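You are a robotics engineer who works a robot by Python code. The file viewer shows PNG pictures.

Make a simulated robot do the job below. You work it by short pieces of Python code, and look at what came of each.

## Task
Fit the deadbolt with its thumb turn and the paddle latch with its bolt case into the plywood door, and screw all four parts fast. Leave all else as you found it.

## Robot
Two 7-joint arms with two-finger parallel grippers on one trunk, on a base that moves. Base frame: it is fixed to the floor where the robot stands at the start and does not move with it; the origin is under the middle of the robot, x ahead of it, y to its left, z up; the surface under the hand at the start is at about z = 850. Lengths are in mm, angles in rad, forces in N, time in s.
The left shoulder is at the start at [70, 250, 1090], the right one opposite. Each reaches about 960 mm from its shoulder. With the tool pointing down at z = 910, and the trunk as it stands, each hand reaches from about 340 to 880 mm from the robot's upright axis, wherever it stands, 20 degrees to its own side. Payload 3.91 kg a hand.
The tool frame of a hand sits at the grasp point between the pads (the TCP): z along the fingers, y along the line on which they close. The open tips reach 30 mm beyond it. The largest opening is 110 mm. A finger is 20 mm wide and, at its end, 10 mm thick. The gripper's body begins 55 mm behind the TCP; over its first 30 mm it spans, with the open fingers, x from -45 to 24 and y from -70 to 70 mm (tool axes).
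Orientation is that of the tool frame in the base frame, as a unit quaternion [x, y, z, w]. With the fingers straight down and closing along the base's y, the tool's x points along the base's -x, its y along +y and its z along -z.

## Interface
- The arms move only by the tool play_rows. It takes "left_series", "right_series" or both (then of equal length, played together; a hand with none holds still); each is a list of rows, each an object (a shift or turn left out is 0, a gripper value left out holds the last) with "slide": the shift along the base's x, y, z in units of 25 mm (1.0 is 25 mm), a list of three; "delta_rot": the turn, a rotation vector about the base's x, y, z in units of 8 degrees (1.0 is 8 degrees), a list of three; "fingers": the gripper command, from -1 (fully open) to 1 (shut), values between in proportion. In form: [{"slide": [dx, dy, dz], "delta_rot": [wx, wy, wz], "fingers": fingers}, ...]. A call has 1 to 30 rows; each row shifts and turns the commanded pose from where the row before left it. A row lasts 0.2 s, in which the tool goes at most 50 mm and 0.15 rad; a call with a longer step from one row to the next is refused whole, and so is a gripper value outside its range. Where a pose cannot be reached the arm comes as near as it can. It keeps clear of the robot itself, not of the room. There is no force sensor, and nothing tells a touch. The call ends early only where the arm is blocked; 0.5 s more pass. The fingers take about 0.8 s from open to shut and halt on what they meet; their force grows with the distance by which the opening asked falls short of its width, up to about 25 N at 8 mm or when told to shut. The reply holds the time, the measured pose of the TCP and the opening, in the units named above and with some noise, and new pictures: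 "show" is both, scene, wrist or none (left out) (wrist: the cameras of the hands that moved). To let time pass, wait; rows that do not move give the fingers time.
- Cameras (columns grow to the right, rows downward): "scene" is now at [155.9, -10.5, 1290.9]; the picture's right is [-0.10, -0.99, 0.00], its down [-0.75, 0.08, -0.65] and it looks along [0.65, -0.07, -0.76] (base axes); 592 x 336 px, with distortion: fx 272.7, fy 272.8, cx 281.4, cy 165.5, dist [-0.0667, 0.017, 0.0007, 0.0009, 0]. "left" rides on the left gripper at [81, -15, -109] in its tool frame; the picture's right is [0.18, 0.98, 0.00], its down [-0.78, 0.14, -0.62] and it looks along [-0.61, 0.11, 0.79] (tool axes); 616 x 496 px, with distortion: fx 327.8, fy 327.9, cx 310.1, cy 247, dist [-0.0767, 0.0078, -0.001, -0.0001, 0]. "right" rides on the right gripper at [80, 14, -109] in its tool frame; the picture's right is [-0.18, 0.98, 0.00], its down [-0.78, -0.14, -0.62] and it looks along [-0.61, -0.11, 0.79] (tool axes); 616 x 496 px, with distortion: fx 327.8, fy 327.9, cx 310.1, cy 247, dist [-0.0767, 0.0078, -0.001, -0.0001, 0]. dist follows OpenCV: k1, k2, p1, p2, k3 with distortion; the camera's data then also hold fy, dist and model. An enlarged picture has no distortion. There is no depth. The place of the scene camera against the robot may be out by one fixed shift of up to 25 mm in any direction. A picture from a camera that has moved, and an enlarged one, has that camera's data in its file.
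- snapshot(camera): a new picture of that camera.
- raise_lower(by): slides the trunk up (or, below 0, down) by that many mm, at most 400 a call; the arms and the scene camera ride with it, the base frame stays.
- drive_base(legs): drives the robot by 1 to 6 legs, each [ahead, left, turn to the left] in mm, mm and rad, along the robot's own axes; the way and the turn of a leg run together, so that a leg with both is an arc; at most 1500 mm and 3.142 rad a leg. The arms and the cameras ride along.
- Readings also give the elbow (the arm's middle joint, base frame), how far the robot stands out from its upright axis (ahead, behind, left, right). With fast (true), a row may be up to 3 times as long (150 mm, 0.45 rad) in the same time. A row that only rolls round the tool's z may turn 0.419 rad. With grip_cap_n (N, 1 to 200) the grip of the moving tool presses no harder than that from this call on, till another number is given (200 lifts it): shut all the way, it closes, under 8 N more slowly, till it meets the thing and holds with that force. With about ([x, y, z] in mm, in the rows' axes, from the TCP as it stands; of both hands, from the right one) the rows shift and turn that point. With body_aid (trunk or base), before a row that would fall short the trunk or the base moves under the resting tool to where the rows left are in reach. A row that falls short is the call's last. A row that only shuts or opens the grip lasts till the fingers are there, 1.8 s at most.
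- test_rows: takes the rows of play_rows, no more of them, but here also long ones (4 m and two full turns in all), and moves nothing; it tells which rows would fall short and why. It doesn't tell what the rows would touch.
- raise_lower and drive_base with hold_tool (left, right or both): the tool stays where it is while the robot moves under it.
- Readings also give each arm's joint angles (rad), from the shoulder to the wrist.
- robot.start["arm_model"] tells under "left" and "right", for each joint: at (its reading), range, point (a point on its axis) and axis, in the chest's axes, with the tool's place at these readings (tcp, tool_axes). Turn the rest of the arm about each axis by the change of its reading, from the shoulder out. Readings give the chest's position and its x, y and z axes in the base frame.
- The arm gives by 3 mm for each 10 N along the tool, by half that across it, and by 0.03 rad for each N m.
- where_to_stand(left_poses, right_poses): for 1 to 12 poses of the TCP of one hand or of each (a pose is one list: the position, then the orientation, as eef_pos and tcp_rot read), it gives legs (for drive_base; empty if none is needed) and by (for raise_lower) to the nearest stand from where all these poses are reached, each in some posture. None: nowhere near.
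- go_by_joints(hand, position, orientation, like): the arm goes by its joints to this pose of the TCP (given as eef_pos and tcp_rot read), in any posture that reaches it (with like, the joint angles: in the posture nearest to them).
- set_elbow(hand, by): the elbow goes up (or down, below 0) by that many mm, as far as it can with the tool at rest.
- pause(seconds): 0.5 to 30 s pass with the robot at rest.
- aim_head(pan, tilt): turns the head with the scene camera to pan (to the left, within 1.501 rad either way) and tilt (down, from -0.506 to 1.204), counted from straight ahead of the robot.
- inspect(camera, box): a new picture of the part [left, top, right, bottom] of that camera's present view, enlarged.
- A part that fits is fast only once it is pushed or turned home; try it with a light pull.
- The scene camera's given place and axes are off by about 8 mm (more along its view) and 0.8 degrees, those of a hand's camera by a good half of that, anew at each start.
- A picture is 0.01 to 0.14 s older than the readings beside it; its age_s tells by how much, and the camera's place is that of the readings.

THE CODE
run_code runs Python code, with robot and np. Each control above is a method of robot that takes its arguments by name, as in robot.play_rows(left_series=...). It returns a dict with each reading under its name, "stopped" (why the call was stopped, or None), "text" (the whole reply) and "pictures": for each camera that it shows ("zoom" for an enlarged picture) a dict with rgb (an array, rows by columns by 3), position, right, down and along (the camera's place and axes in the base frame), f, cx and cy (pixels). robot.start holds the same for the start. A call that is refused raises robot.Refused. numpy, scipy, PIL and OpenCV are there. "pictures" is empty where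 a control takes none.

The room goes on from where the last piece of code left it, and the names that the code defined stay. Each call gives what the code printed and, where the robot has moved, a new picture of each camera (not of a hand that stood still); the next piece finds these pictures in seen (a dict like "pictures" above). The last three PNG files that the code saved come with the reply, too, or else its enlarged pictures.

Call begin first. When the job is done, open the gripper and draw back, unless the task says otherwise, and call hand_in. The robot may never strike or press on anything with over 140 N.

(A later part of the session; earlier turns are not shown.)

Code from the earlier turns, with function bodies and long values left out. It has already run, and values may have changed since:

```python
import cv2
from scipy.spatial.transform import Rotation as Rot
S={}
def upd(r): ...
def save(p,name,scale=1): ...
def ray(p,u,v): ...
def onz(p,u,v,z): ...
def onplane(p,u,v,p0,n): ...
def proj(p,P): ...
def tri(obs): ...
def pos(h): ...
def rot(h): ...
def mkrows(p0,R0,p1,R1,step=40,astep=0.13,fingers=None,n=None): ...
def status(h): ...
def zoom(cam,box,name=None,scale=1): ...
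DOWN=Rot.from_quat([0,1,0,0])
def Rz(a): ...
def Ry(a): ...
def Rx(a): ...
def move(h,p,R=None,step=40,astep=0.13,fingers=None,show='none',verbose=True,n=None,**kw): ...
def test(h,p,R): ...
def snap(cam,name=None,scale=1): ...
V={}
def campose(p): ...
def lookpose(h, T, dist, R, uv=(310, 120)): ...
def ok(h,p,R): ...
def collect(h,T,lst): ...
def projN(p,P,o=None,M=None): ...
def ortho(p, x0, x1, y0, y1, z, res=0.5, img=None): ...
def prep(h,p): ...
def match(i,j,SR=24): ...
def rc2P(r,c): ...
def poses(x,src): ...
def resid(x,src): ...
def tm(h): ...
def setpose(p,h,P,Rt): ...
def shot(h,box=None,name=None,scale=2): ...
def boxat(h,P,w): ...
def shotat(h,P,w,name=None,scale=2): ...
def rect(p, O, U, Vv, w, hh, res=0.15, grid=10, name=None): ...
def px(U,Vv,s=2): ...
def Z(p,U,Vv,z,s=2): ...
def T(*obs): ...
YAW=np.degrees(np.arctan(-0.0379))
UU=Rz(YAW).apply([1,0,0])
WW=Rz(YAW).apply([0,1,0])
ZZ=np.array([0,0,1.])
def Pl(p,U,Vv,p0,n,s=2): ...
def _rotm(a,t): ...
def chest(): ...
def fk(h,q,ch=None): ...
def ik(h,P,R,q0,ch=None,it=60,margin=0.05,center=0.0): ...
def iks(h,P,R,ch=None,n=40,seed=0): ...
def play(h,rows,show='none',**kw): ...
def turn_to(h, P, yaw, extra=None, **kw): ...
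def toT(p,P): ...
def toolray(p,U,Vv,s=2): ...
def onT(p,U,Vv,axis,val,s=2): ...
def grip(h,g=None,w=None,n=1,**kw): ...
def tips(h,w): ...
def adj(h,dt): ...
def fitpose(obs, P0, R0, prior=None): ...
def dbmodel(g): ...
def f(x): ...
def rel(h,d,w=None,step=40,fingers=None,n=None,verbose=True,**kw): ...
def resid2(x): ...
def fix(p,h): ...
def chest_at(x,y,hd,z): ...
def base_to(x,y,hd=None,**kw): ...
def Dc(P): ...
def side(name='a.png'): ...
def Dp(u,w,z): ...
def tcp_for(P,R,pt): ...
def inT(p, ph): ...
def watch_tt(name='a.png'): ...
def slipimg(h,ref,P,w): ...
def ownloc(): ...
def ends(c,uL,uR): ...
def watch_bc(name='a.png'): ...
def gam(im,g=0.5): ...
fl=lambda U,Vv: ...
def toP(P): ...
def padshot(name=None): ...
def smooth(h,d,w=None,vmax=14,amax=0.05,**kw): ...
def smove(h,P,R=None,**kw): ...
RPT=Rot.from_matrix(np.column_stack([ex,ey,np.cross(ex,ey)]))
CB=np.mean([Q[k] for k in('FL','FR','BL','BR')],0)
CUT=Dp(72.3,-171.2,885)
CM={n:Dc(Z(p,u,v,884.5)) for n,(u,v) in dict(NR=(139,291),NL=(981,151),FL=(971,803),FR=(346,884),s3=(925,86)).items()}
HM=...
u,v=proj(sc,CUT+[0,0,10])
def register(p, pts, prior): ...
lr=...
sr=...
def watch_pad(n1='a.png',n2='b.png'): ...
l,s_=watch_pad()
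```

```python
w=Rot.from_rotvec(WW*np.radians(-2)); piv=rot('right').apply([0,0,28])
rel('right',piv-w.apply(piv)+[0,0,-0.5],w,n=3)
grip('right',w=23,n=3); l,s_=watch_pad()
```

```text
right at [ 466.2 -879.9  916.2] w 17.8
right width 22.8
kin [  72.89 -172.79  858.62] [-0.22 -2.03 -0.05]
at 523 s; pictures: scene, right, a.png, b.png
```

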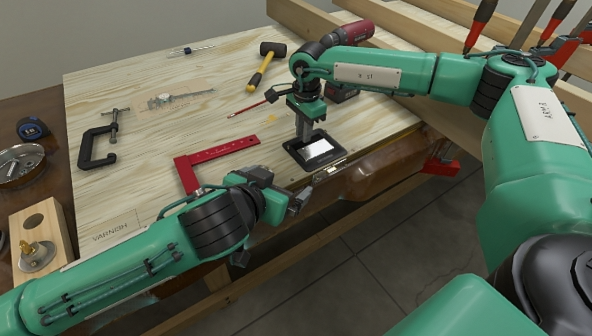

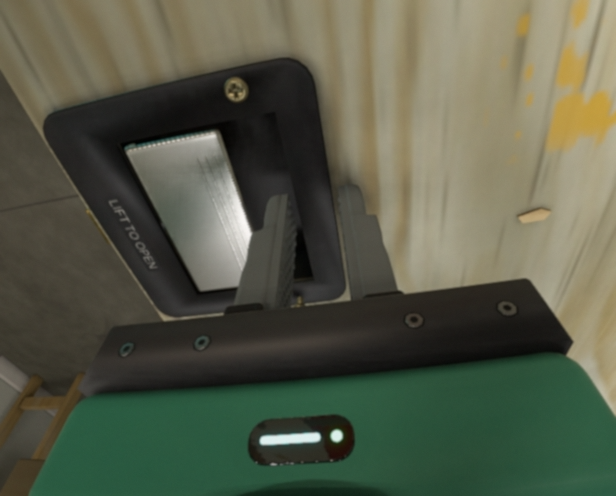

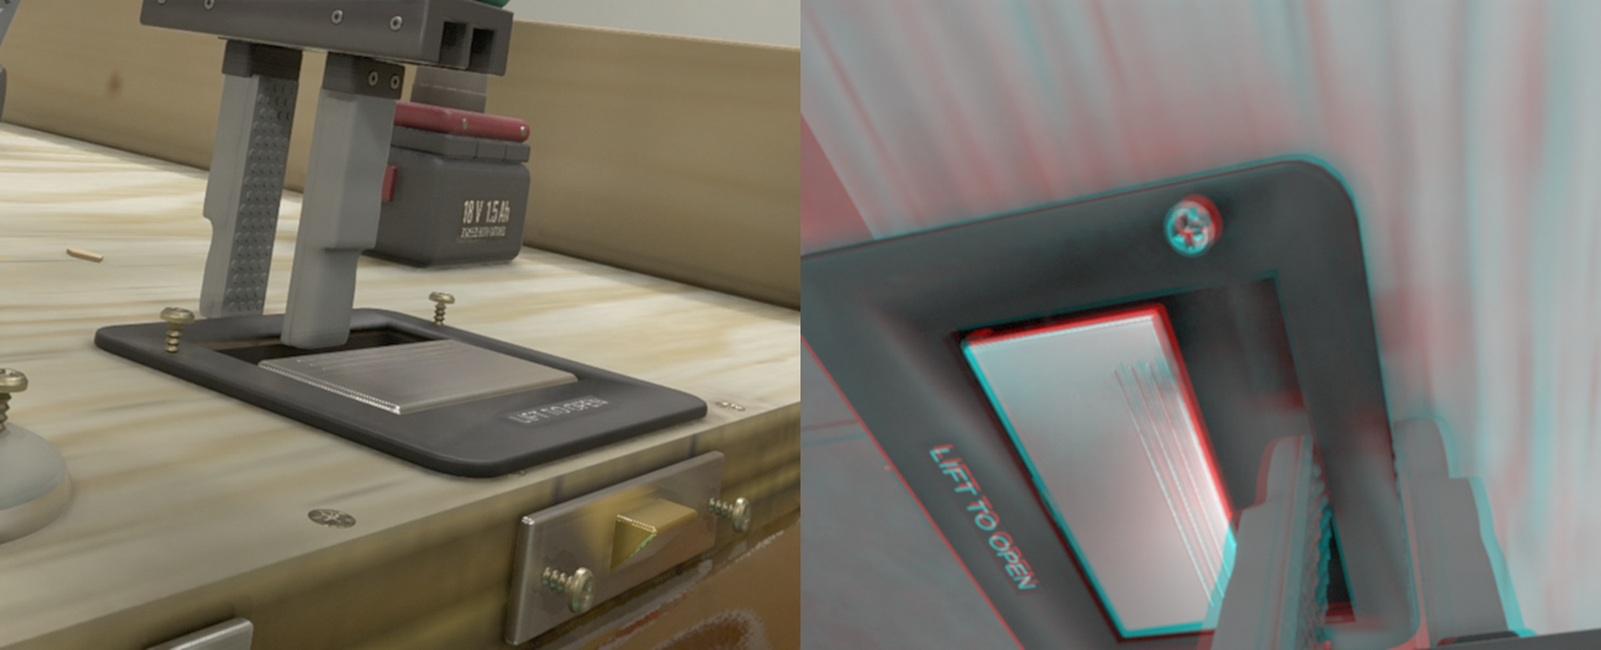

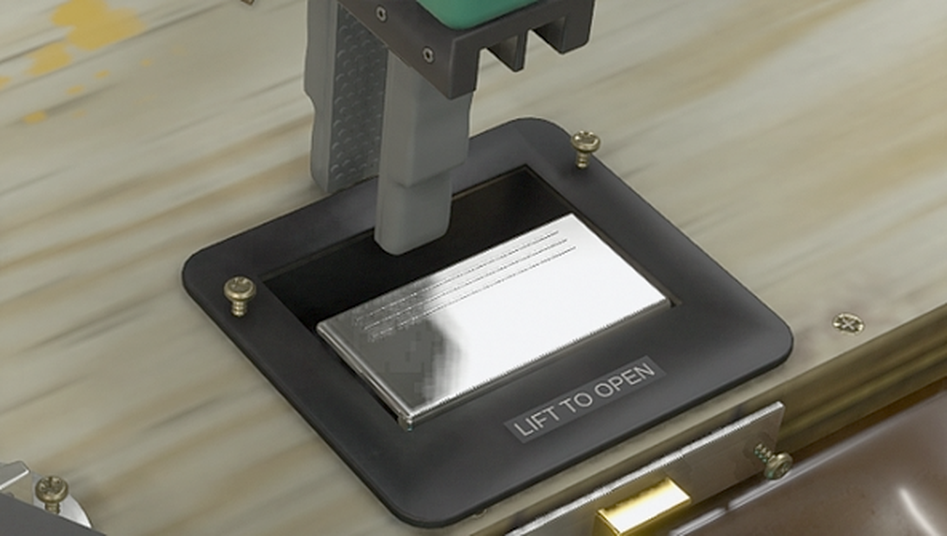

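```python
rel('right',[0,0,40],step=10); grip('right',-1); move('left',[280,-480,1100],Rz(-62)*Ry(-40)*DOWN)
move('right',[420,-880,1120],Rz(-90)*DOWN)
R=Rz(-50)*Ry(-60)*DOWN; DR=np.array([600,-1130,1010.]); P=lookpose('right',DR,400,R,uv=(310,140)); print(P,ok('right',P,R))
q,o=ik('right',P,R,S['right_joint angles']); print(o,q,fk('right',q)[2][3:6])
sc=snap('scene'); u_,v_=proj(sc,DR); V['dr_s']=zoom('scene',[u_-70,v_-45,u_+70,v_+45]); save(gam(V['dr_s']['rgb'],0.7),'a.png',2)
```

```text
right at [ 466.8 -879.2  956.3] w 22.8
right width 109.5
left at [ 280.7 -481.1 1100.5] err [ 0.7 -1.1  0.5] rot err [-0.4  -0.13  0.15] w 110.0
right at [ 422.  -880.3 1120.5] err [ 2.  -0.3  0.5] rot err [0.08 0.24 0.16] w 109.5
[ 441.82 -925.36 1096.08] (True, 'every row is in reach')
True [ 1.7   1.28 -1.69  2.12 -2.58  1.68 -1.49] [[   73.16 -1060.4   1195.93]
 [  167.41  -985.93  1194.83]
 [  336.08  -799.29  1191.09]]
at 529 s; pictures: scene, right, left, a.png
```

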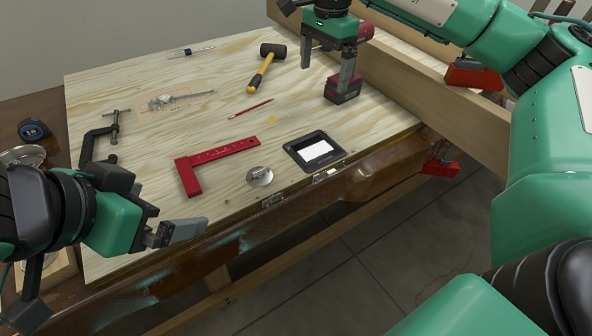

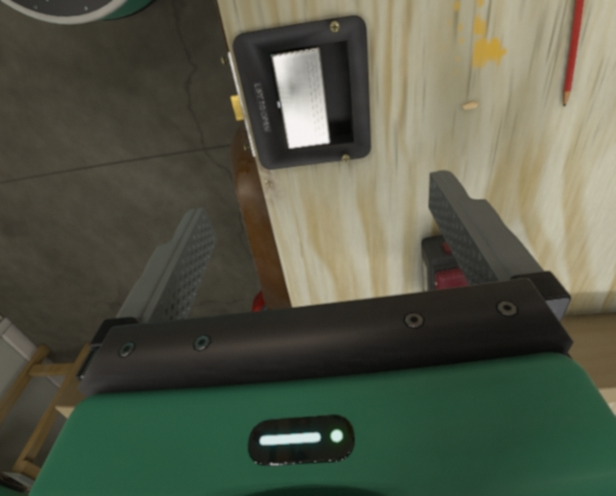

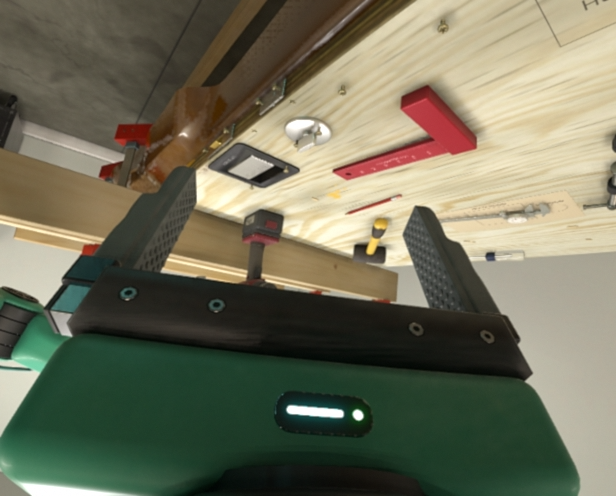

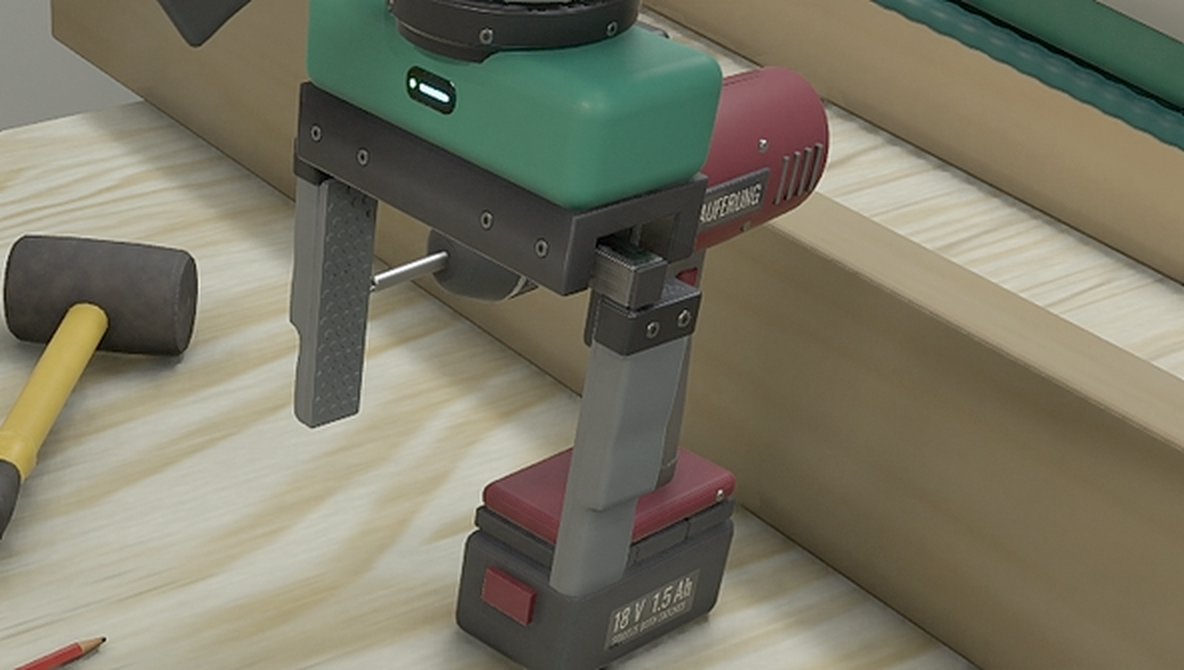

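```python
move('right',P,R); upd(robot.pause(seconds=0.5)); print(S['right_elbow'])
V['dr_a']=shotat('right',DR,300); save(gam(V['dr_a']['rgb'],0.65),'a.png',2)
R2=Rz(-15)*Ry(-40)*DOWN; P2=np.array([400,-1040,1130.]); q,o=ik('right',P2,R2,S['right_joint angles']); print(o,q,fk('right',q)[2][3:6],ok('right',P2,R2))
```

```text
right at [ 440.2 -926.2 1097.4] err [-1.62 -0.84  1.32] rot err [0.02 0.25 0.26] w 109.5
[69.4, -1061.1, 1190.5]
True [ 1.79  1.65 -1.52  1.9  -1.85  1.22 -2.6 ] [[  -68.22 -1083.46  1180.62]
 [   47.23 -1072.57  1211.97]
 [  282.03 -1008.33  1275.56]] (True, 'every row is in reach')
at 531 s; pictures: scene, right, a.png
```

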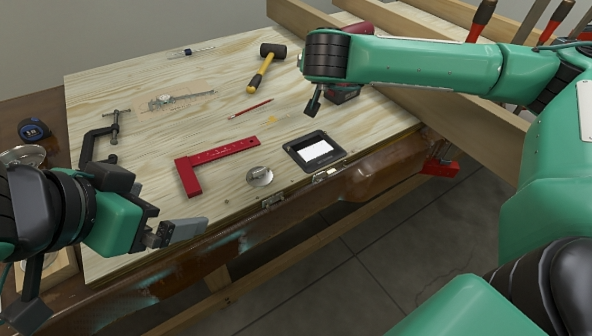

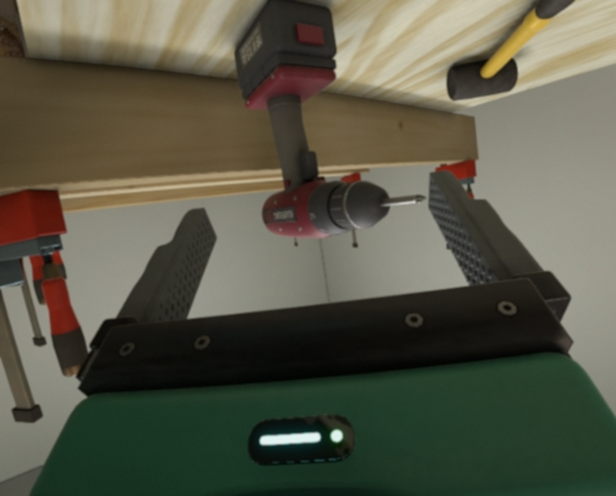

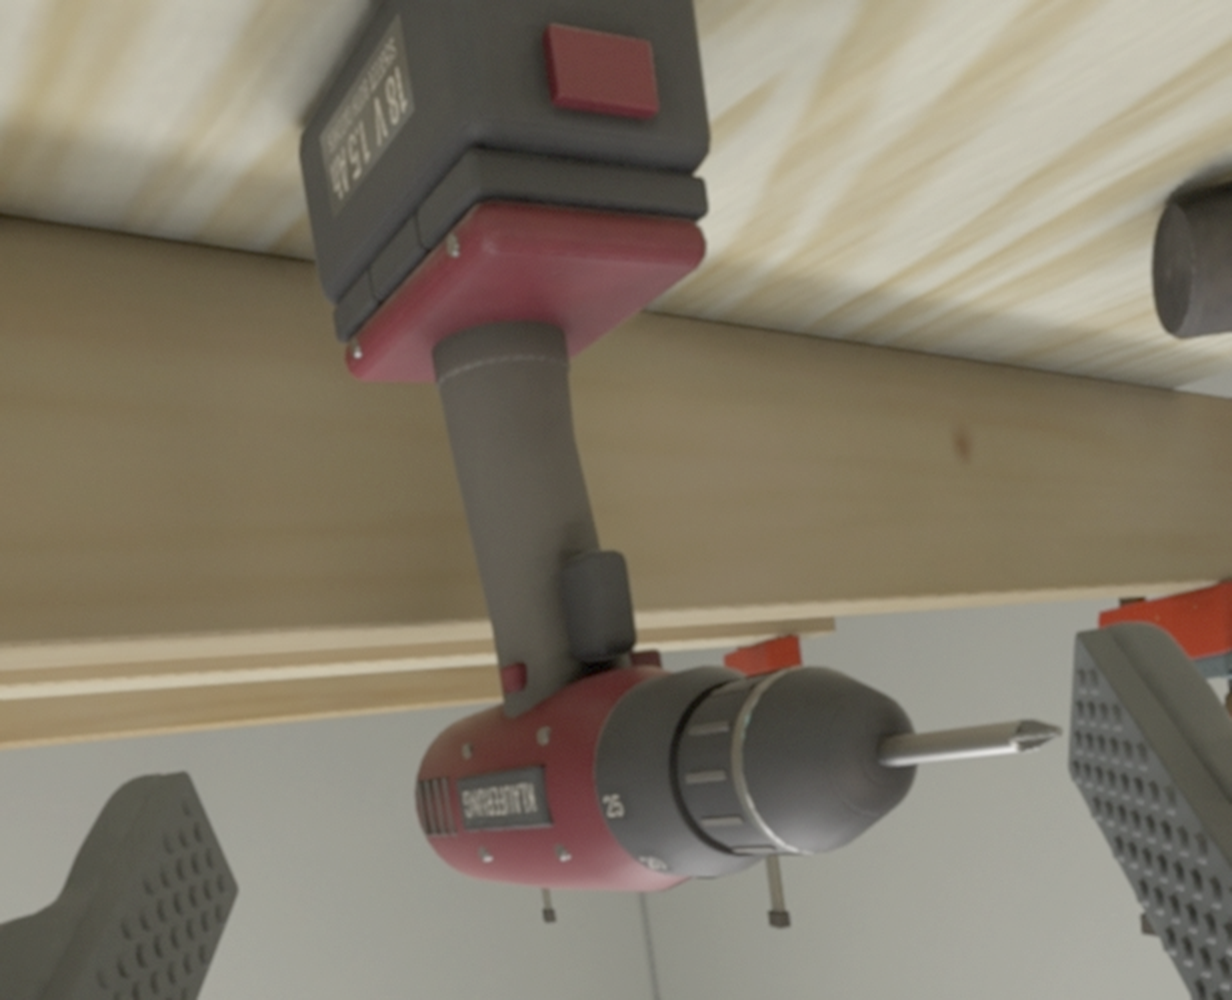

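```python
R2=Rz(-12)*Ry(-45)*DOWN; P2=np.array([410,-1050,1110.])
move('right',P2,R2); upd(robot.pause(seconds=0.5)); print(S['right_elbow'])
V['dr_b']=shot('right',[110,0,490,306]); save(gam(V['dr_b']['rgb'],0.65),'a.png',2)
V['dr_b2']=shotat('right',[600,-1130,1050],110); save(gam(V['dr_b2']['rgb'],0.65),'b.png',2)
```

```text
right at [  410.  -1048.3  1109.8] err [ 0.   1.7 -0.2] rot err [ 0.2  -0.1  -0.22] w 109.5
[-84.3, -1080.6, 1181.1]
at 534 s; pictures: scene, right, a.png, b.png
```

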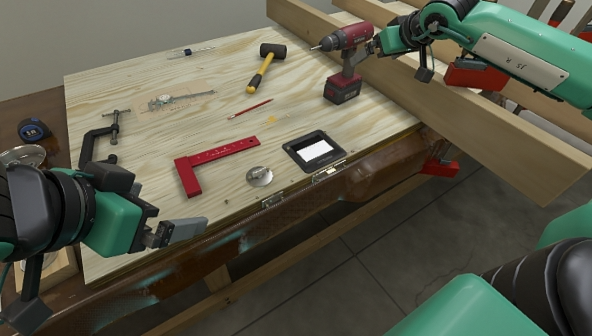

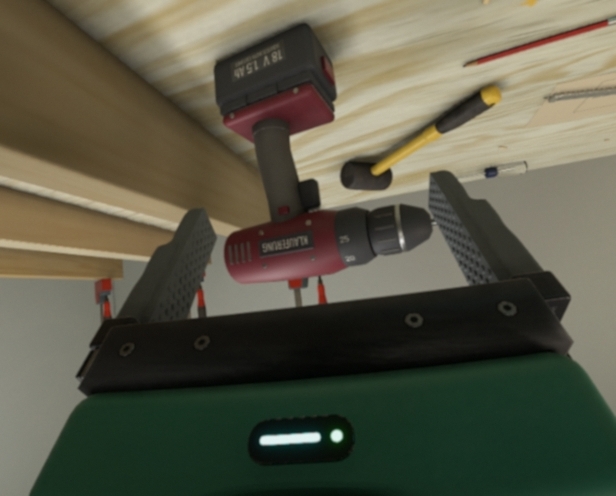

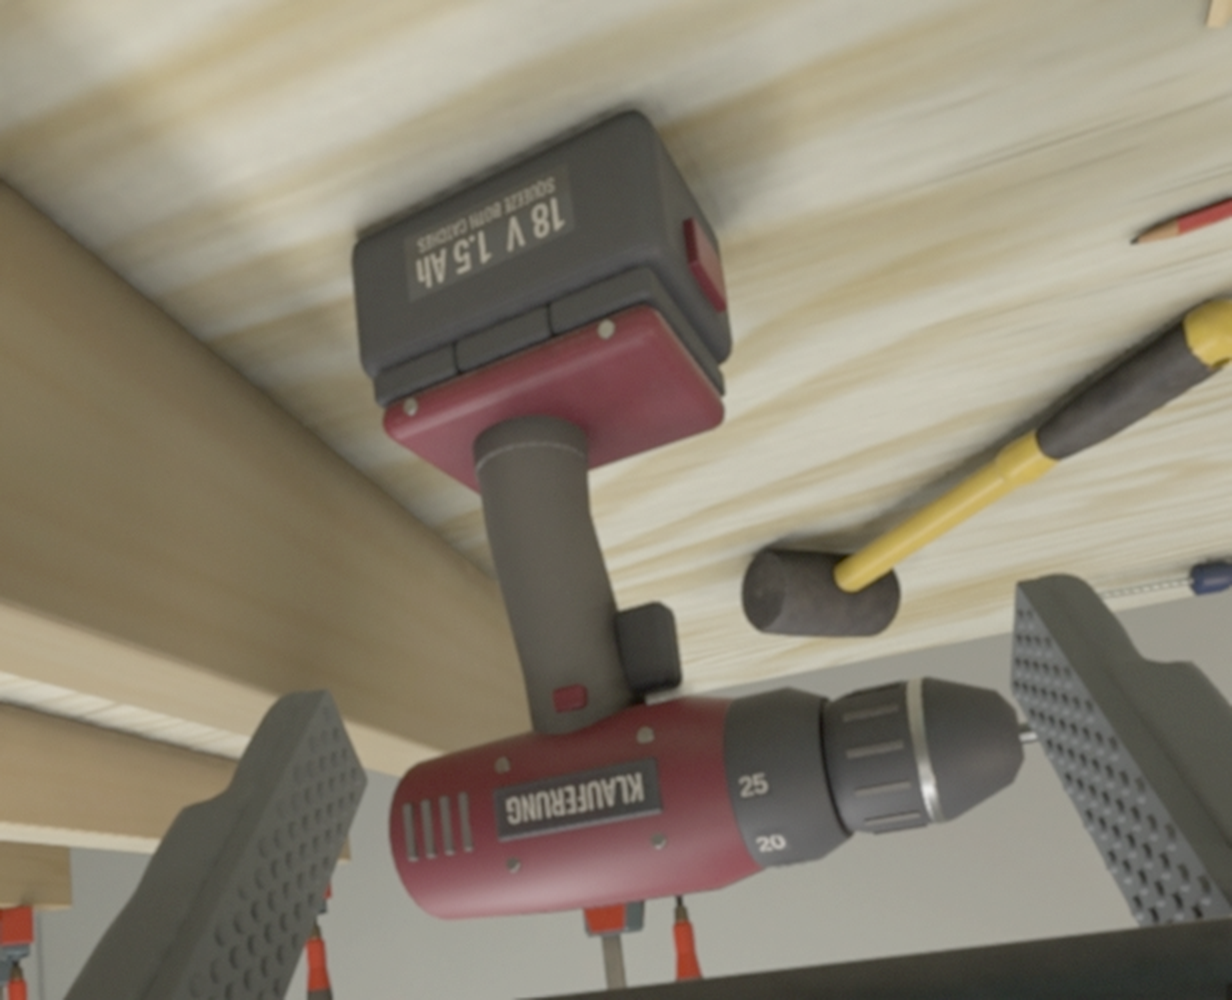

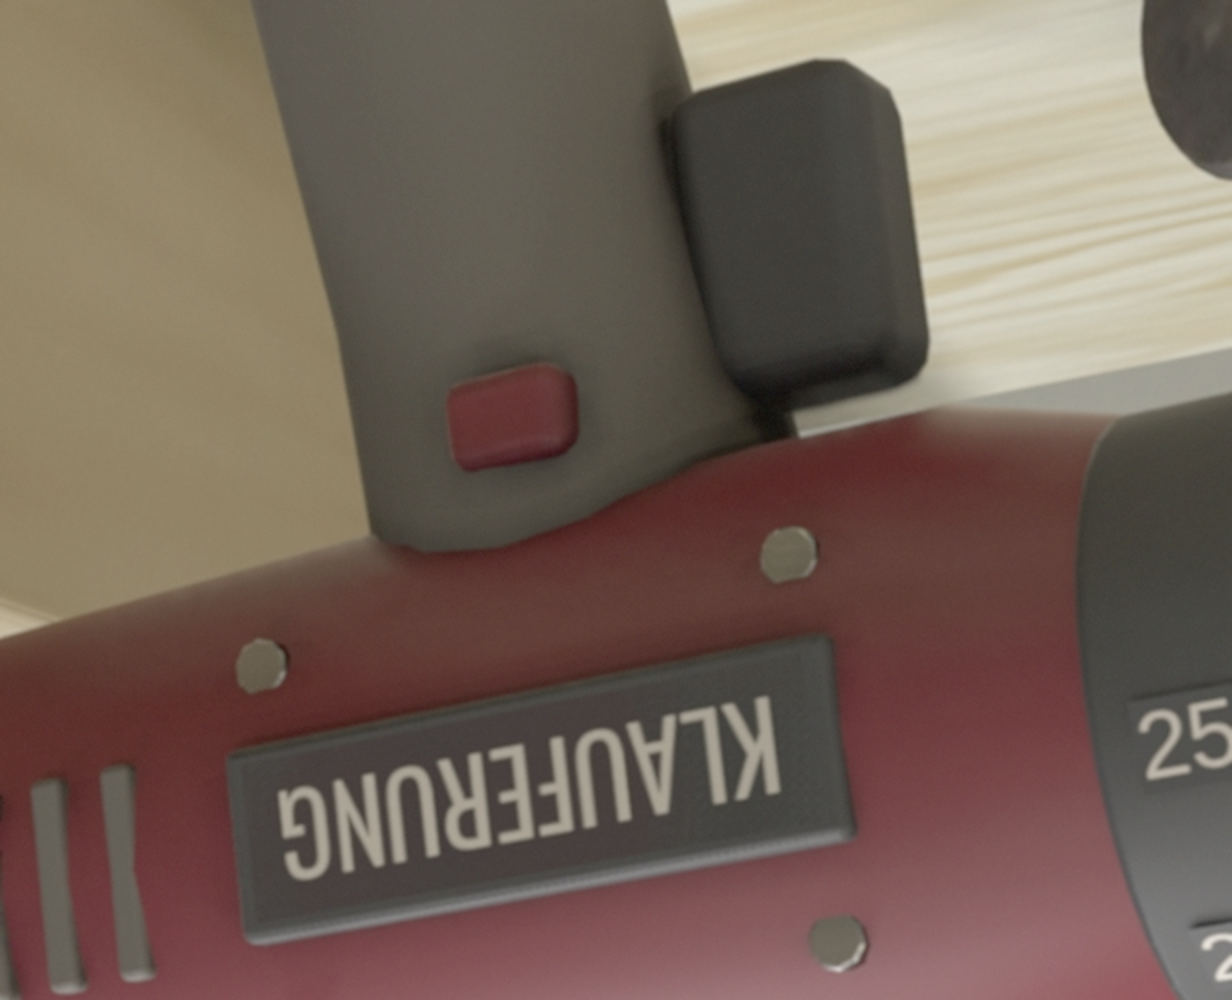

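```python
move('right',[400,-1000,1200],Rz(-20)*Ry(-25)*DOWN)
move('right',[540,-1060,1230],Rz(-20)*Ry(-5)*DOWN); upd(robot.pause(seconds=0.5)); print(S['right_elbow'])
V['dr_c']=shotat('right',[600,-1110,1070],330); save(gam(V['dr_c']['rgb'],0.65),'a.png',2)
a,b=V['dr_a'],V['dr_b']; Q={}
for n,(ua,va,ub,vb) in dict(r1=(544,735,645,735),r2=(467,751,503,765),r3=(563,854,659,841),r4=(487,855,514,865),f1=(453,245,606,328),f2=(356,352,410,406),sw=(509,679,569,698)).items():
    Q[n],e=T((a,ua,va),(b,ub,vb)); print(n,Q[n],e)
```

```text
right at [  401.1 -1000.   1197.9] err [ 1.1  0.  -2.1] rot err [-0.04 -0.08  0.42] w 109.5
right at [  541.1 -1059.   1229.7] err [ 1.1  1.  -0.3] rot err [-0.08 -0.22 -0.17] w 109.5
[191.1, -983.3, 1265.9]
r1 [  540.42 -1093.86  1070.33] [0.03, 0.03]
r2 [  543.3  -1140.51  1070.46] [0.07, 0.07]
r3 [  540.36 -1093.56  1100.96] [0.36, 0.36]
r4 [  544.55 -1140.97  1100.81] [0.27, 0.27]
f1 [  531.71 -1087.3    953.44] [0.33, 0.33]
f2 [  536.64 -1155.94   954.23] [0.69, 0.69]
sw [  547.71 -1118.61  1053.24] [0.03, 0.03]
at 538 s; pictures: scene, right, a.png
```

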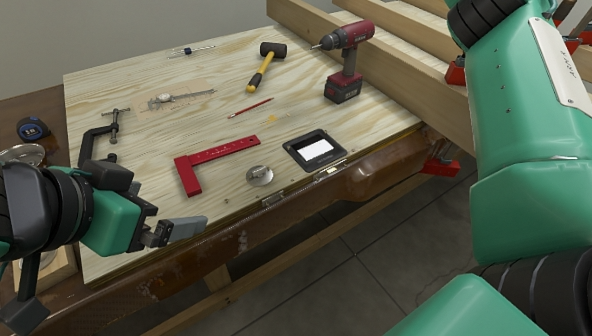

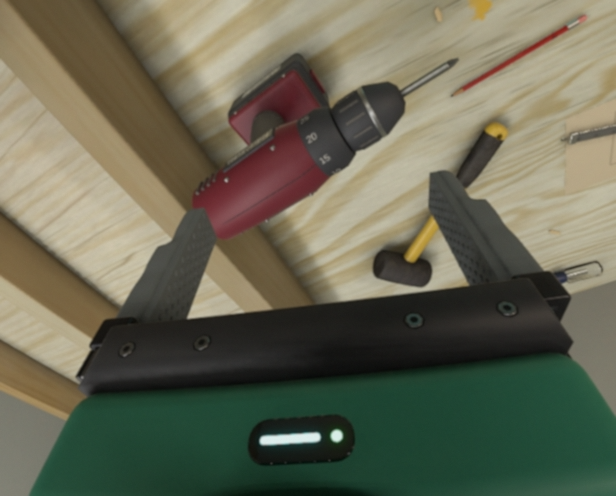

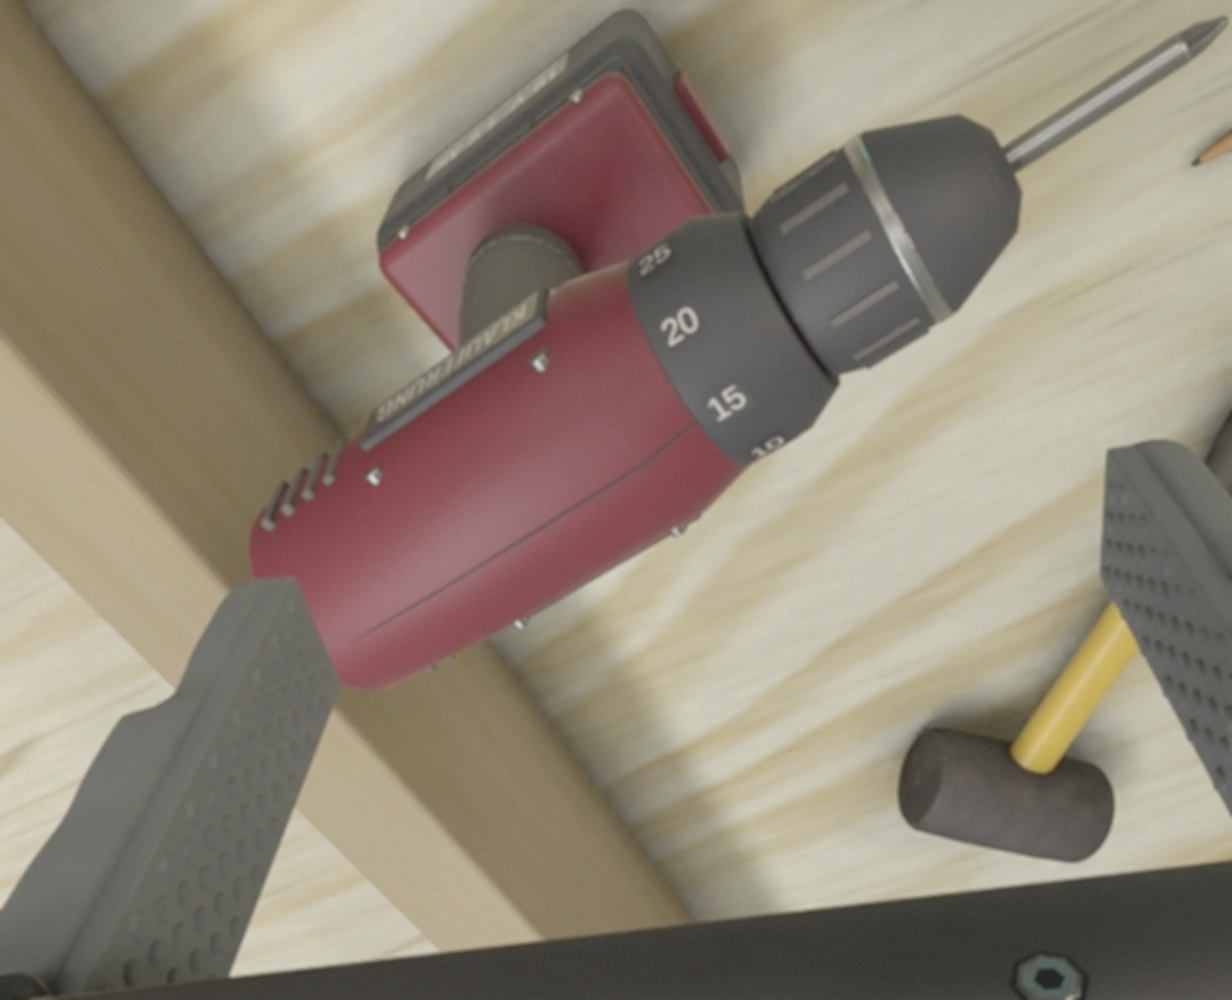

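```python
c=V['dr_c']
tip,e=T((a,1062,732),(c,1227,17)); print('tip',tip,e)
print('r3',*T((a,563,854),(b,659,841),(c,541,364)),'r4',*T((a,487,855),(b,514,865),(c,375,478)))
print('seam',Z(c,695,423,1112),Z(c,357,638,1112))
print('bit root',*T((a,884,751),(c,1010,162)))
d=(Q['f1']-Q['f2']); ydr=np.degrees(np.arctan2(d[1],d[0])); print(ydr)
Rdr=Rz(ydr); Odr=tip.copy()
def toDr(P): return Rdr.inv().apply(np.array(P)-Odr)
for n in Q: print(n,toDr(Q[n]))
b2=dict(b); b2['rgb']=gam(b['rgb'],0.65)
rect(b2,Odr+Rdr.apply([-130,0,-90]),Rdr.apply([1,0,0]),ZZ,280,260,res=0.24,grid=10,name='a.png');
```

```text
tip [ 556.28 -952.33 1086.14] [0.31, 0.31]
r3 [  542.11 -1094.39  1101.02] [1.03, 0.61, 0.9] r4 [  545.97 -1141.91  1100.84] [0.79, 0.47, 0.66]
seam [  565.81 -1070.46  1112.  ] [  574.17 -1168.03  1112.  ]
bit root [ 559.72 -995.79 1085.99] [1.14, 1.14]
94.10874554846158
r1 [-140.03   25.96  -15.81]
r2 [-186.77   26.44  -15.68]
r3 [-139.72   26.     14.81]
r4 [-187.31   25.22   14.66]
f1 [-132.86   34.18 -132.71]
f2 [-201.68   34.18 -131.91]
sw [-165.24   20.47  -32.91]
at 538 s; pictures: a.png
```

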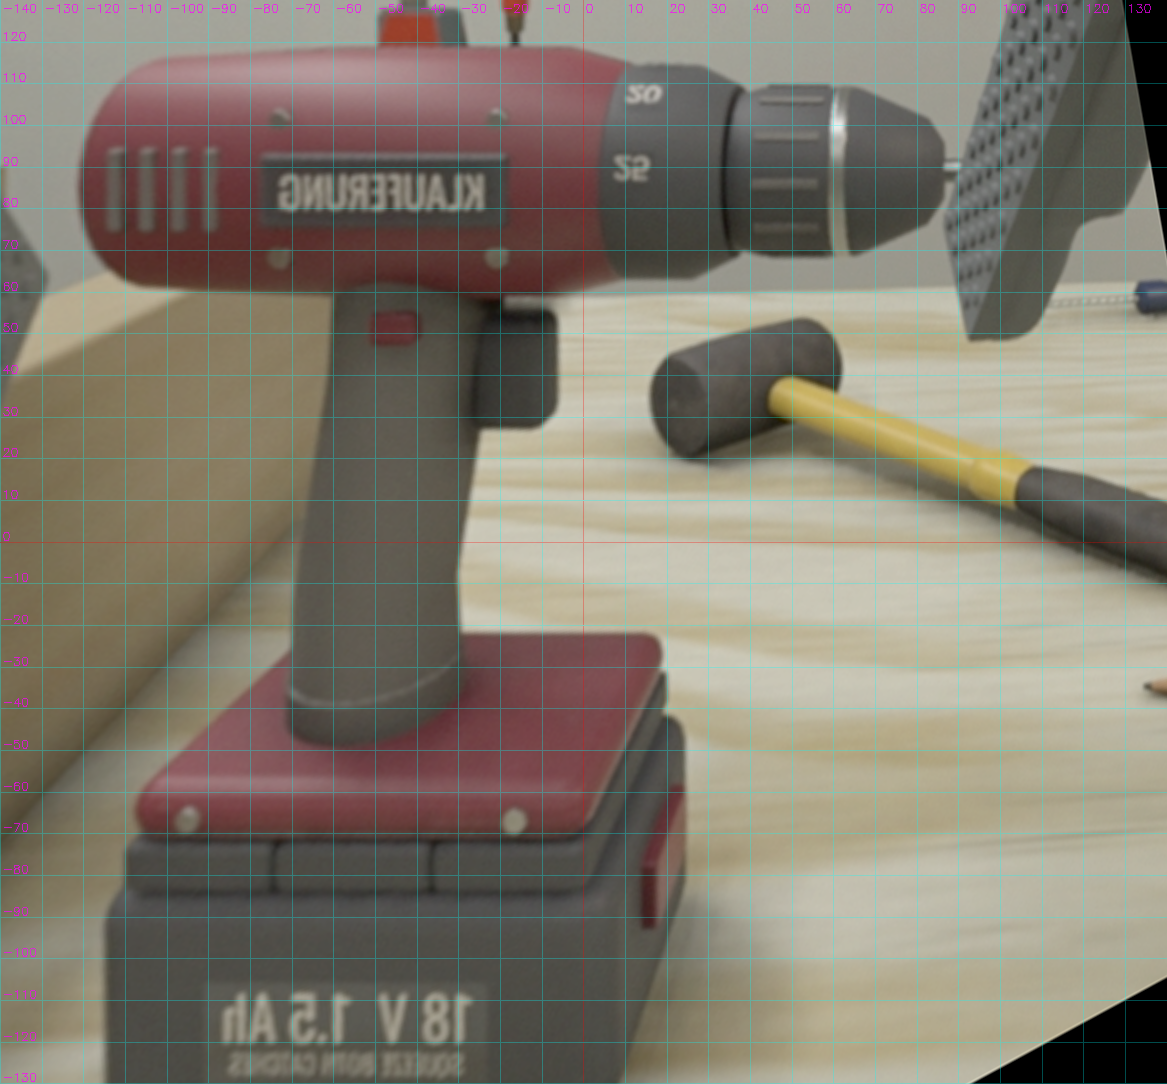

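```python
def obst(P):
    P=np.array(P); yb=-1192-0.12*(P[0]+40)
    def bd(lo,hi): return np.linalg.norm(np.maximum(0,np.maximum(np.array(lo)-P,P-np.array(hi))))
    return min(bd([-45,yb-50,885],[1450,yb,1032]),bd([170,-1295,1030],[330,-1220,1300]),bd([335,-2500,700],[1300,230,886]))
def clearance(h,q,ch):
    p,R,pts,_=fk(h,q,ch); c=1e9
    for a,b,r in ((pts[1],pts[3],85),(pts[3],pts[5],62),(pts[5],p-R[:,2]*70,70)):
        for t in np.linspace(0,1,8): c=min(c,obst(a+(b-a)*t)-r)
    return min(c,obst(pts[3])-90)
G=np.array([-164,0,-48.]); 
RDT1=Rot.from_matrix(np.column_stack([[0,0,-1],[1,0,0],[0,-1,0]]))  # tool axes in the drill frame, camera on the battery side
RDT2=RDT1*Rz(180)
def dpose(tip,Rd,RDT,G=G): return np.array(tip)+Rd.apply(G),Rd*RDT
def report(name,P,R,ch,h='right'):
    so=[(min(m,0.5)+min(clearance(h,q,ch),60)/120,m,q,el,clearance(h,q,ch)) for m,q,el in iks(h,P,R,ch,n=30)]; so.sort(key=lambda a:-a[0])
    print(name,P.round())
    for s_ in so[:3]: print('   m %.2f cl %.0f'%(s_[1],s_[4]),s_[2],s_[3].round())
for nm,RDT in (('cam batt',RDT1),('cam top',RDT2)):
    for b_ in ((-130,-500,-0.2,1150),(-250,-600,-0.3,1150)):
        report(nm+str(b_),*dpose(Odr,Rdr,RDT),chest_at(*b_))
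```

```text
cam batt(-130, -500, -0.2, 1150) [  568. -1116.  1038.]
   m 0.44 cl 33 [ 0.66  0.74 -0.25  1.36 -1.74  0.41  2.57] [   32. -1058.   927.]
   m 0.42 cl 33 [ 0.68  0.78 -0.31  1.36 -1.71  0.37  2.58] [   27. -1069.   938.]
   m 1.15 cl 21 [ 0.73  0.86 -0.47  1.36  1.52 -0.27 -0.53] [   18. -1088.   963.]
cam batt(-250, -600, -0.3, 1150) [  568. -1116.  1038.]
   m 0.57 cl 33 [ 0.94  0.17 -0.12  0.97 -2.06  0.49  2.33] [   39. -1021.   935.]
   m 0.55 cl 33 [ 0.94  0.15 -0.07  0.97  1.05 -0.52 -0.84] [   43. -1012.   934.]
   m 0.38 cl 33 [ 0.96 -0.03  0.28  0.97 -2.27  0.67  2.12] [  68. -955.  937.]
cam top(-130, -500, -0.2, 1150) [  568. -1116.  1038.]
   m 0.78 cl 33 [ 0.66  0.38  0.24  1.36 -2.03  0.78 -0.79] [  97. -956.  871.]
   m 0.51 cl 33 [ 0.78  0.11  0.6   1.36 -2.27  1.05 -1.  ] [ 164. -871.  882.]
   m 0.76 cl 33 [ 0.66  0.36  0.26  1.36 -2.04  0.8  -0.8 ] [ 101. -951.  870.]
cam top(-250, -600, -0.3, 1150) [  568. -1116.  1038.]
   m 0.56 cl 33 [ 0.94  0.16 -0.09  0.97 -2.08  0.51 -0.83] [   42. -1015.   934.]
   m 0.42 cl 33 [ 0.95  0.02  0.19  0.97 -2.22  0.64 -0.98] [  61. -969.  934.]
   m 0.46 cl 27 [ 1.01  0.36 -0.53  0.97  1.27 -0.3   2.54] [   19. -1082.   964.]
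at 538 s; pictures: none, as the robot has not moved
```

```python
def report(name,P,R,ch,h='right',zmin=1120,n=60,k=4):
    so=[(min(m,0.5)+min(clearance(h,q,ch),60)/120,m,q,el,clearance(h,q,ch)) for m,q,el in iks(h,P,R,ch,n=n) if el[2]>zmin]; so.sort(key=lambda a:-a[0])
    print(name,P.round()); seen_=[]
    for s_ in so:
        key=(s_[2][5]>0,round(s_[3][2]/80))
        if key in seen_: continue
        seen_.append(key); print('   m %.2f cl %.0f'%(s_[1],s_[4]),s_[2],s_[3].round())
        if len(seen_)>=k: break
ch=chest_at(-200,-500,-0.2,1200)
report('pick top',*dpose(Odr,Rdr,RDT2),ch)
report('pick batt',*dpose(Odr,Rdr,RDT1),ch)
for nm,RDT in (('batt',RDT1),('top',RDT2)):
    for tp in (Dp(99,-232,898),Dp(60,23,898)):
        report('vert '+nm,*dpose(tp,Rz(90)*Ry(90),RDT),ch,k=2)
ch=chest_at(-130,-200,-1.1,1100)
for nm,RDT in (('batt',RDT1),('top',RDT2)):
    for tp in (Dp(-12,-214,866),Dp(-12,18,866)):
        report('horiz '+nm,*dpose(tp,Rz(YAW),RDT),ch,zmin=0,k=3)
```

```text
pick top [  568. -1116.  1038.]
   m 0.90 cl 33 [ 1.34  0.86 -1.62  1.02 -1.96 -0.29  0.36] [   23. -1097.  1137.]
   m 0.32 cl 33 [ 1.63  0.79 -2.25  1.02 -1.48 -0.52  0.28] [   52. -1084.  1208.]
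   m 0.30 cl 33 [ 1.28  0.86 -1.5   1.02  1.04  0.25 -2.7 ] [   19. -1096.  1123.]
   m 0.10 cl 33 [ 1.71  0.07  2.44  1.02  2.76  1.17 -2.25] [ 199. -877. 1241.]
pick batt [  568. -1116.  1038.]
   m 0.96 cl 33 [ 1.33  0.86 -1.61  1.03  1.17  0.29  0.37] [   22. -1097.  1136.]
   m 0.28 cl 33 [ 1.29  0.86 -1.53  1.02 -2.07 -0.26 -2.73] [   20. -1097.  1126.]
   m 0.13 cl 33 [ 1.53  0.83 -2.01  1.02 -1.64 -0.43 -2.87] [   39. -1093.  1181.]
   m 0.10 cl 33 [1.71 0.07 2.44 1.03 2.76 1.17 0.89] [ 199. -878. 1242.]
vert batt [ 444. -988. 1062.]
   m 0.72 cl 65 [ 1.47  1.11 -1.82  1.8  -0.63 -0.59  0.59] [  -63. -1140.  1178.]
   m 0.72 cl 26 [ 1.19  1.12 -1.45  1.8  -0.54 -0.51  0.37] [  -76. -1139.  1132.]
vert batt [ 415. -731. 1062.]
   m 0.45 cl 95 [ 1.52  0.68 -1.92  2.06 -0.33 -1.24  0.33] [   88. -1055.  1180.]
   m 0.45 cl 85 [ 1.35  0.71 -1.72  2.06 -0.35 -1.19  0.18] [   71. -1061.  1131.]
vert top [ 444. -988. 1062.]
   m 0.31 cl 106 [ 1.8   1.04 -2.26  1.8  -0.69 -0.7  -2.31] [  -38. -1131.  1239.]
   m 0.30 cl 41 [ 1.31  1.13 -1.61  1.8   2.56  0.54  0.47] [  -71. -1141.  1152.]
vert top [ 415. -731. 1062.]
   m 0.38 cl 106 [ 1.75  0.58 -2.19  2.06 -0.28 -1.31 -2.59] [  110. -1029.  1250.]
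   m 0.11 cl 95 [ 1.43  0.7  -1.81  2.06 -0.34 -1.22 -2.89] [   79. -1059.  1153.]
horiz batt [ 170. -911.  818.]
   m 0.45 cl 87 [ 0.99  0.1  -1.42  1.14 -0.56 -1.55  1.73] [-185. -685.  886.]
   m 0.37 cl 87 [ 0.71 -0.03 -0.89  1.14 -1.03 -1.32  1.49] [-174. -605.  807.]
   m 0.36 cl 87 [ 0.7  -0.04 -0.87  1.14  2.09  1.3  -1.66] [-172. -600.  804.]
horiz batt [ 179. -679.  818.]
   m 0.26 cl 79 [ 0.52 -0.1  -1.18  1.5   1.99  1.74 -1.78] [-177. -531.  761.]
   m 0.20 cl 79 [ 0.33 -0.2  -0.96  1.5  -1.39 -1.52  1.3 ] [-173. -454.  737.]
   m 0.20 cl 79 [ 0.58 -0.07 -1.26  1.5  -1.07 -1.81  1.4 ] [-176. -555.  773.]
horiz top [ 170. -911.  818.]
   m 0.43 cl 88 [ 0.9   0.07 -1.25  1.14  2.43  1.49  1.64] [-187. -664.  857.]
   m 0.41 cl 88 [ 0.76  0.01 -0.99  1.14 -0.94 -1.37 -1.61] [-180. -623.  819.]
   m 0.40 cl 88 [ 1.09  0.1  -1.59  1.14 -0.41 -1.6  -1.32] [-179. -702.  916.]
horiz top [ 179. -679.  818.]
   m 0.29 cl 79 [ 0.5  -0.11 -1.16  1.5   1.96  1.72  1.35] [-178. -523.  757.]
   m 0.24 cl 79 [ 0.38 -0.16 -1.03  1.5  -1.32 -1.59 -1.83] [-176. -478.  742.]
   m 0.18 cl 79 [ 0.6  -0.07 -1.27  1.5  -1.05 -1.82 -1.74] [-175. -559.  776.]
at 538 s; pictures: none, as the robot has not moved
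```

```python
def gobj(h,P,R,like=None):
    kw={} if like is None else dict(like=[float(x) for x in like])
    r=upd(robot.go_by_joints(hand=h,position=[float(x) for x in P],orientation=[float(x) for x in R.as_quat()],**kw))
    print(h,'at',pos(h),'err',pos(h)-P,'q',S[h+'_joint angles'],'elbow',S[h+'_elbow']); return r
move('right',[430,-850,1230],Rz(-10)*Ry(-20)*DOWN)
move('left',[330,-250,1150],Rz(-40)*Ry(-30)*DOWN)
base_to(-200,-500,-0.2)
Pp,Rp=dpose(Odr,Rdr,RDT1)
P0=np.array([450,-950,1200.]); q,o=ik('right',P0,Rp,[1.33,0.86,-1.61,1.03,1.17,0.29,0.37]); print(o,q,fk('right',q)[2][3],pos('right'))
q2,o=ik('right',Pp-Rp.apply([0,0,110]),Rp,[1.33,0.86,-1.61,1.03,1.17,0.29,0.37]); print(o,q2,fk('right',q2)[2][3],clearance('right',q2,chest()))
```

```text
right at [ 428.  -851.6 1231.3] err [-2.  -1.6  1.3] rot err [ 0.17  0.21 -0.11] w 109.5
left at [ 329.6 -248.1 1150.8] err [-0.4  1.9  0.8] rot err [-0.06 -0.01 -0.48] w 110.0
base [-201.7, -497.0, -0.201] chest [-195.3, -500.5, 1177.2]
True [ 0.79  0.79 -0.4   1.88  0.58 -0.71  0.45] [  -23.21 -1074.49   988.96] [  262.3 -1021.7  1232.3]
True [ 1.13  1.17 -1.33  1.45  1.42  0.18  0.  ] [  -95.17 -1143.3   1107.75] 10.131816171993222
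at 544 s; pictures: scene, right, left
```

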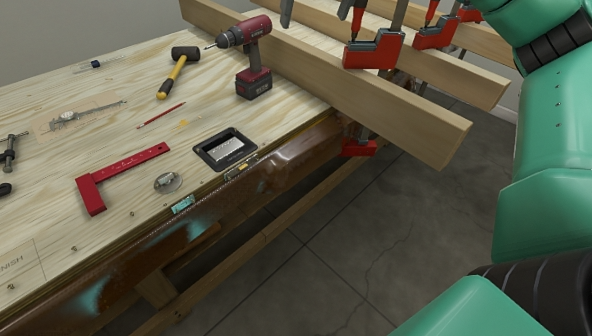

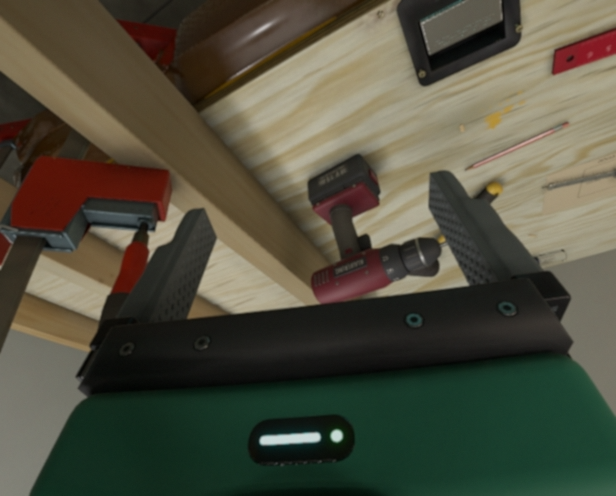

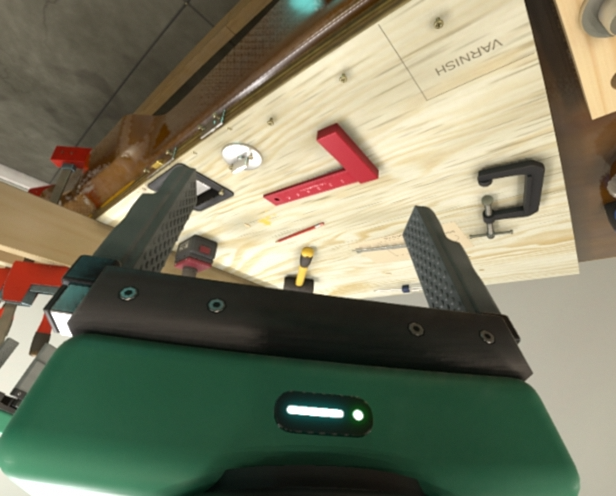

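```python
ch=chest_at(-120,-420,0,1300)
report('grasp',Pp,Rp,ch,k=6,zmin=1100); report('pre',Pp-Rp.apply([0,0,90]),Rp,ch,k=6,zmin=1100); report('start',np.array([480,-950,1200.]),Rp,ch,k=6,zmin=1100)
```

```text
grasp [  568. -1116.  1038.]
   m 1.05 cl 33 [ 0.32  1.03 -0.28  1.08 -0.08  0.39  1.13] [   35. -1010.  1107.]
   m 1.05 cl 33 [ 0.53  1.19 -0.8   1.08  0.66  0.45  0.67] [   44. -1036.  1168.]
   m 0.46 cl 33 [ 0.61  1.21 -0.94  1.08 -2.36 -0.48 -2.54] [   49. -1039.  1181.]
   m 0.25 cl 33 [ 1.29  1.24 -1.98  1.08 -1.79 -0.69 -2.76] [   89. -1042.  1252.]
   m 0.11 cl 33 [1.55 0.46 2.44 1.08 2.75 1.46 0.83] [ 301. -860. 1281.]
pre [  478. -1122.  1038.]
   m 1.16 cl 14 [ 0.01  1.36 -0.45  1.32  0.95  0.53  0.45] [  -31. -1059.  1208.]
   m 0.37 cl 14 [-0.07  1.32 -0.32  1.32 -2.3  -0.49 -2.63] [  -38. -1055.  1193.]
   m 0.19 cl 14 [ 0.54  1.45 -1.15  1.32 -1.93 -0.65 -2.81] [   -8. -1065.  1248.]
   m 0.18 cl 14 [ 1.06  0.21  1.74  1.32 -2.68  1.68  1.4 ] [ 286. -772. 1108.]
   m 0.16 cl 14 [1.61 0.5  2.4  1.32 2.7  1.69 0.76] [ 295. -873. 1300.]
   m 0.07 cl 14 [ 1.67  0.57  2.49  1.32 -0.57 -1.64 -2.47] [ 280. -896. 1320.]
start [ 480. -950. 1200.]
   m 0.55 cl 147 [ 1.63  1.62 -1.91  1.97 -0.81 -0.38  2.31] [  -52. -1070.  1294.]
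   m 0.55 cl 152 [-0.29  1.92 -0.28  1.97  2.15  0.7  -0.35] [    5. -1048.  1421.]
   m 0.40 cl 150 [-0.75  1.47  0.53  1.97  2.44  0.32 -1.  ] [  -59. -1069.  1266.]
   m 0.38 cl 180 [-0.47  2.19 -0.33  1.97  2.17  0.95 -0.13] [   68. -1000.  1494.]
   m 0.24 cl 150 [-0.51  1.39  0.35  1.97  2.62  0.27 -1.24] [  -64. -1065.  1236.]
   m 0.16 cl 153 [ 1.1  -0.22  1.4   1.97 -2.7   1.73  1.79] [ 304. -601. 1127.]
at 544 s; pictures: none, as the robot has not moved
```

```python
move('right',[300,-930,1230],Rz(-10)*Ry(-20)*DOWN)
base_to(-160,-410,-0.25); upd(robot.raise_lower(by=70,hold_tool='both')); print(S['chest position'],pos('right'))
report('grasp',Pp,Rp,chest(),k=3,zmin=1150); report('pre',Pp-Rp.apply([0,0,70]),Rp,chest(),k=3,zmin=1150)
P0=np.array([480,-1020,1150.]); report('start',P0,Rp,chest(),k=6,zmin=1150)
```

```text
right at [ 298.2 -929.4 1229.3] err [-1.8  0.6 -0.7] rot err [-0.18  0.13 -0.17] w 109.5
base [-158.5, -409.4, -0.247] chest [-154.3, -414.4, 1176.4]
[-154.0, -413.3, 1245.2] [ 319.2 -867.5 1230.2]
grasp [  568. -1116.  1038.]
   m 0.50 cl 33 [ 1.28  0.8  -1.65  0.75 -2.36 -0.5  -2.34] [   52. -1006.  1161.]
   m 0.72 cl 33 [ 1.24  0.8  -1.54  0.75  0.65  0.48  0.85] [   48. -1005.  1151.]
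   m 0.72 cl 33 [ 1.32  0.8  -1.74  0.75  0.87  0.52  0.77] [   55. -1006.  1169.]
pre [  498. -1121.  1038.]
   m 1.01 cl 16 [ 1.21  1.01 -1.56  1.06  0.85  0.44  0.65] [  -27. -1043.  1165.]
   m 0.51 cl 16 [ 1.18  1.01 -1.5   1.06 -2.35 -0.43 -2.46] [  -29. -1043.  1159.]
   m 0.52 cl 16 [ 1.19  1.01 -1.53  1.06 -2.32 -0.44 -2.48] [  -28. -1043.  1162.]
start [  480. -1020.  1150.]
   m 0.97 cl 95 [ 1.03  1.13 -1.08  1.54 -0.39 -0.04  1.74] [  -79. -1055.  1157.]
   m 0.84 cl 99 [ 1.08  1.14 -1.14  1.54 -0.79 -0.05  2.16] [  -79. -1057.  1165.]
   m 0.82 cl 108 [ 1.16  1.15 -1.27  1.54  2.04  0.09 -0.63] [  -78. -1060.  1180.]
   m 0.25 cl 96 [ 1.04  1.13 -1.09  1.54  2.61  0.04 -1.25] [  -79. -1056.  1159.]
   m 0.19 cl 116 [-0.96  2.34  0.25  1.54  2.01  0.75  0.12] [   11. -1006.  1392.]
   m 0.11 cl 115 [ 1.59  1.15 -1.84  1.54 -1.3  -0.26  2.89] [  -67. -1063.  1243.]
at 548 s; pictures: scene, right, left
```

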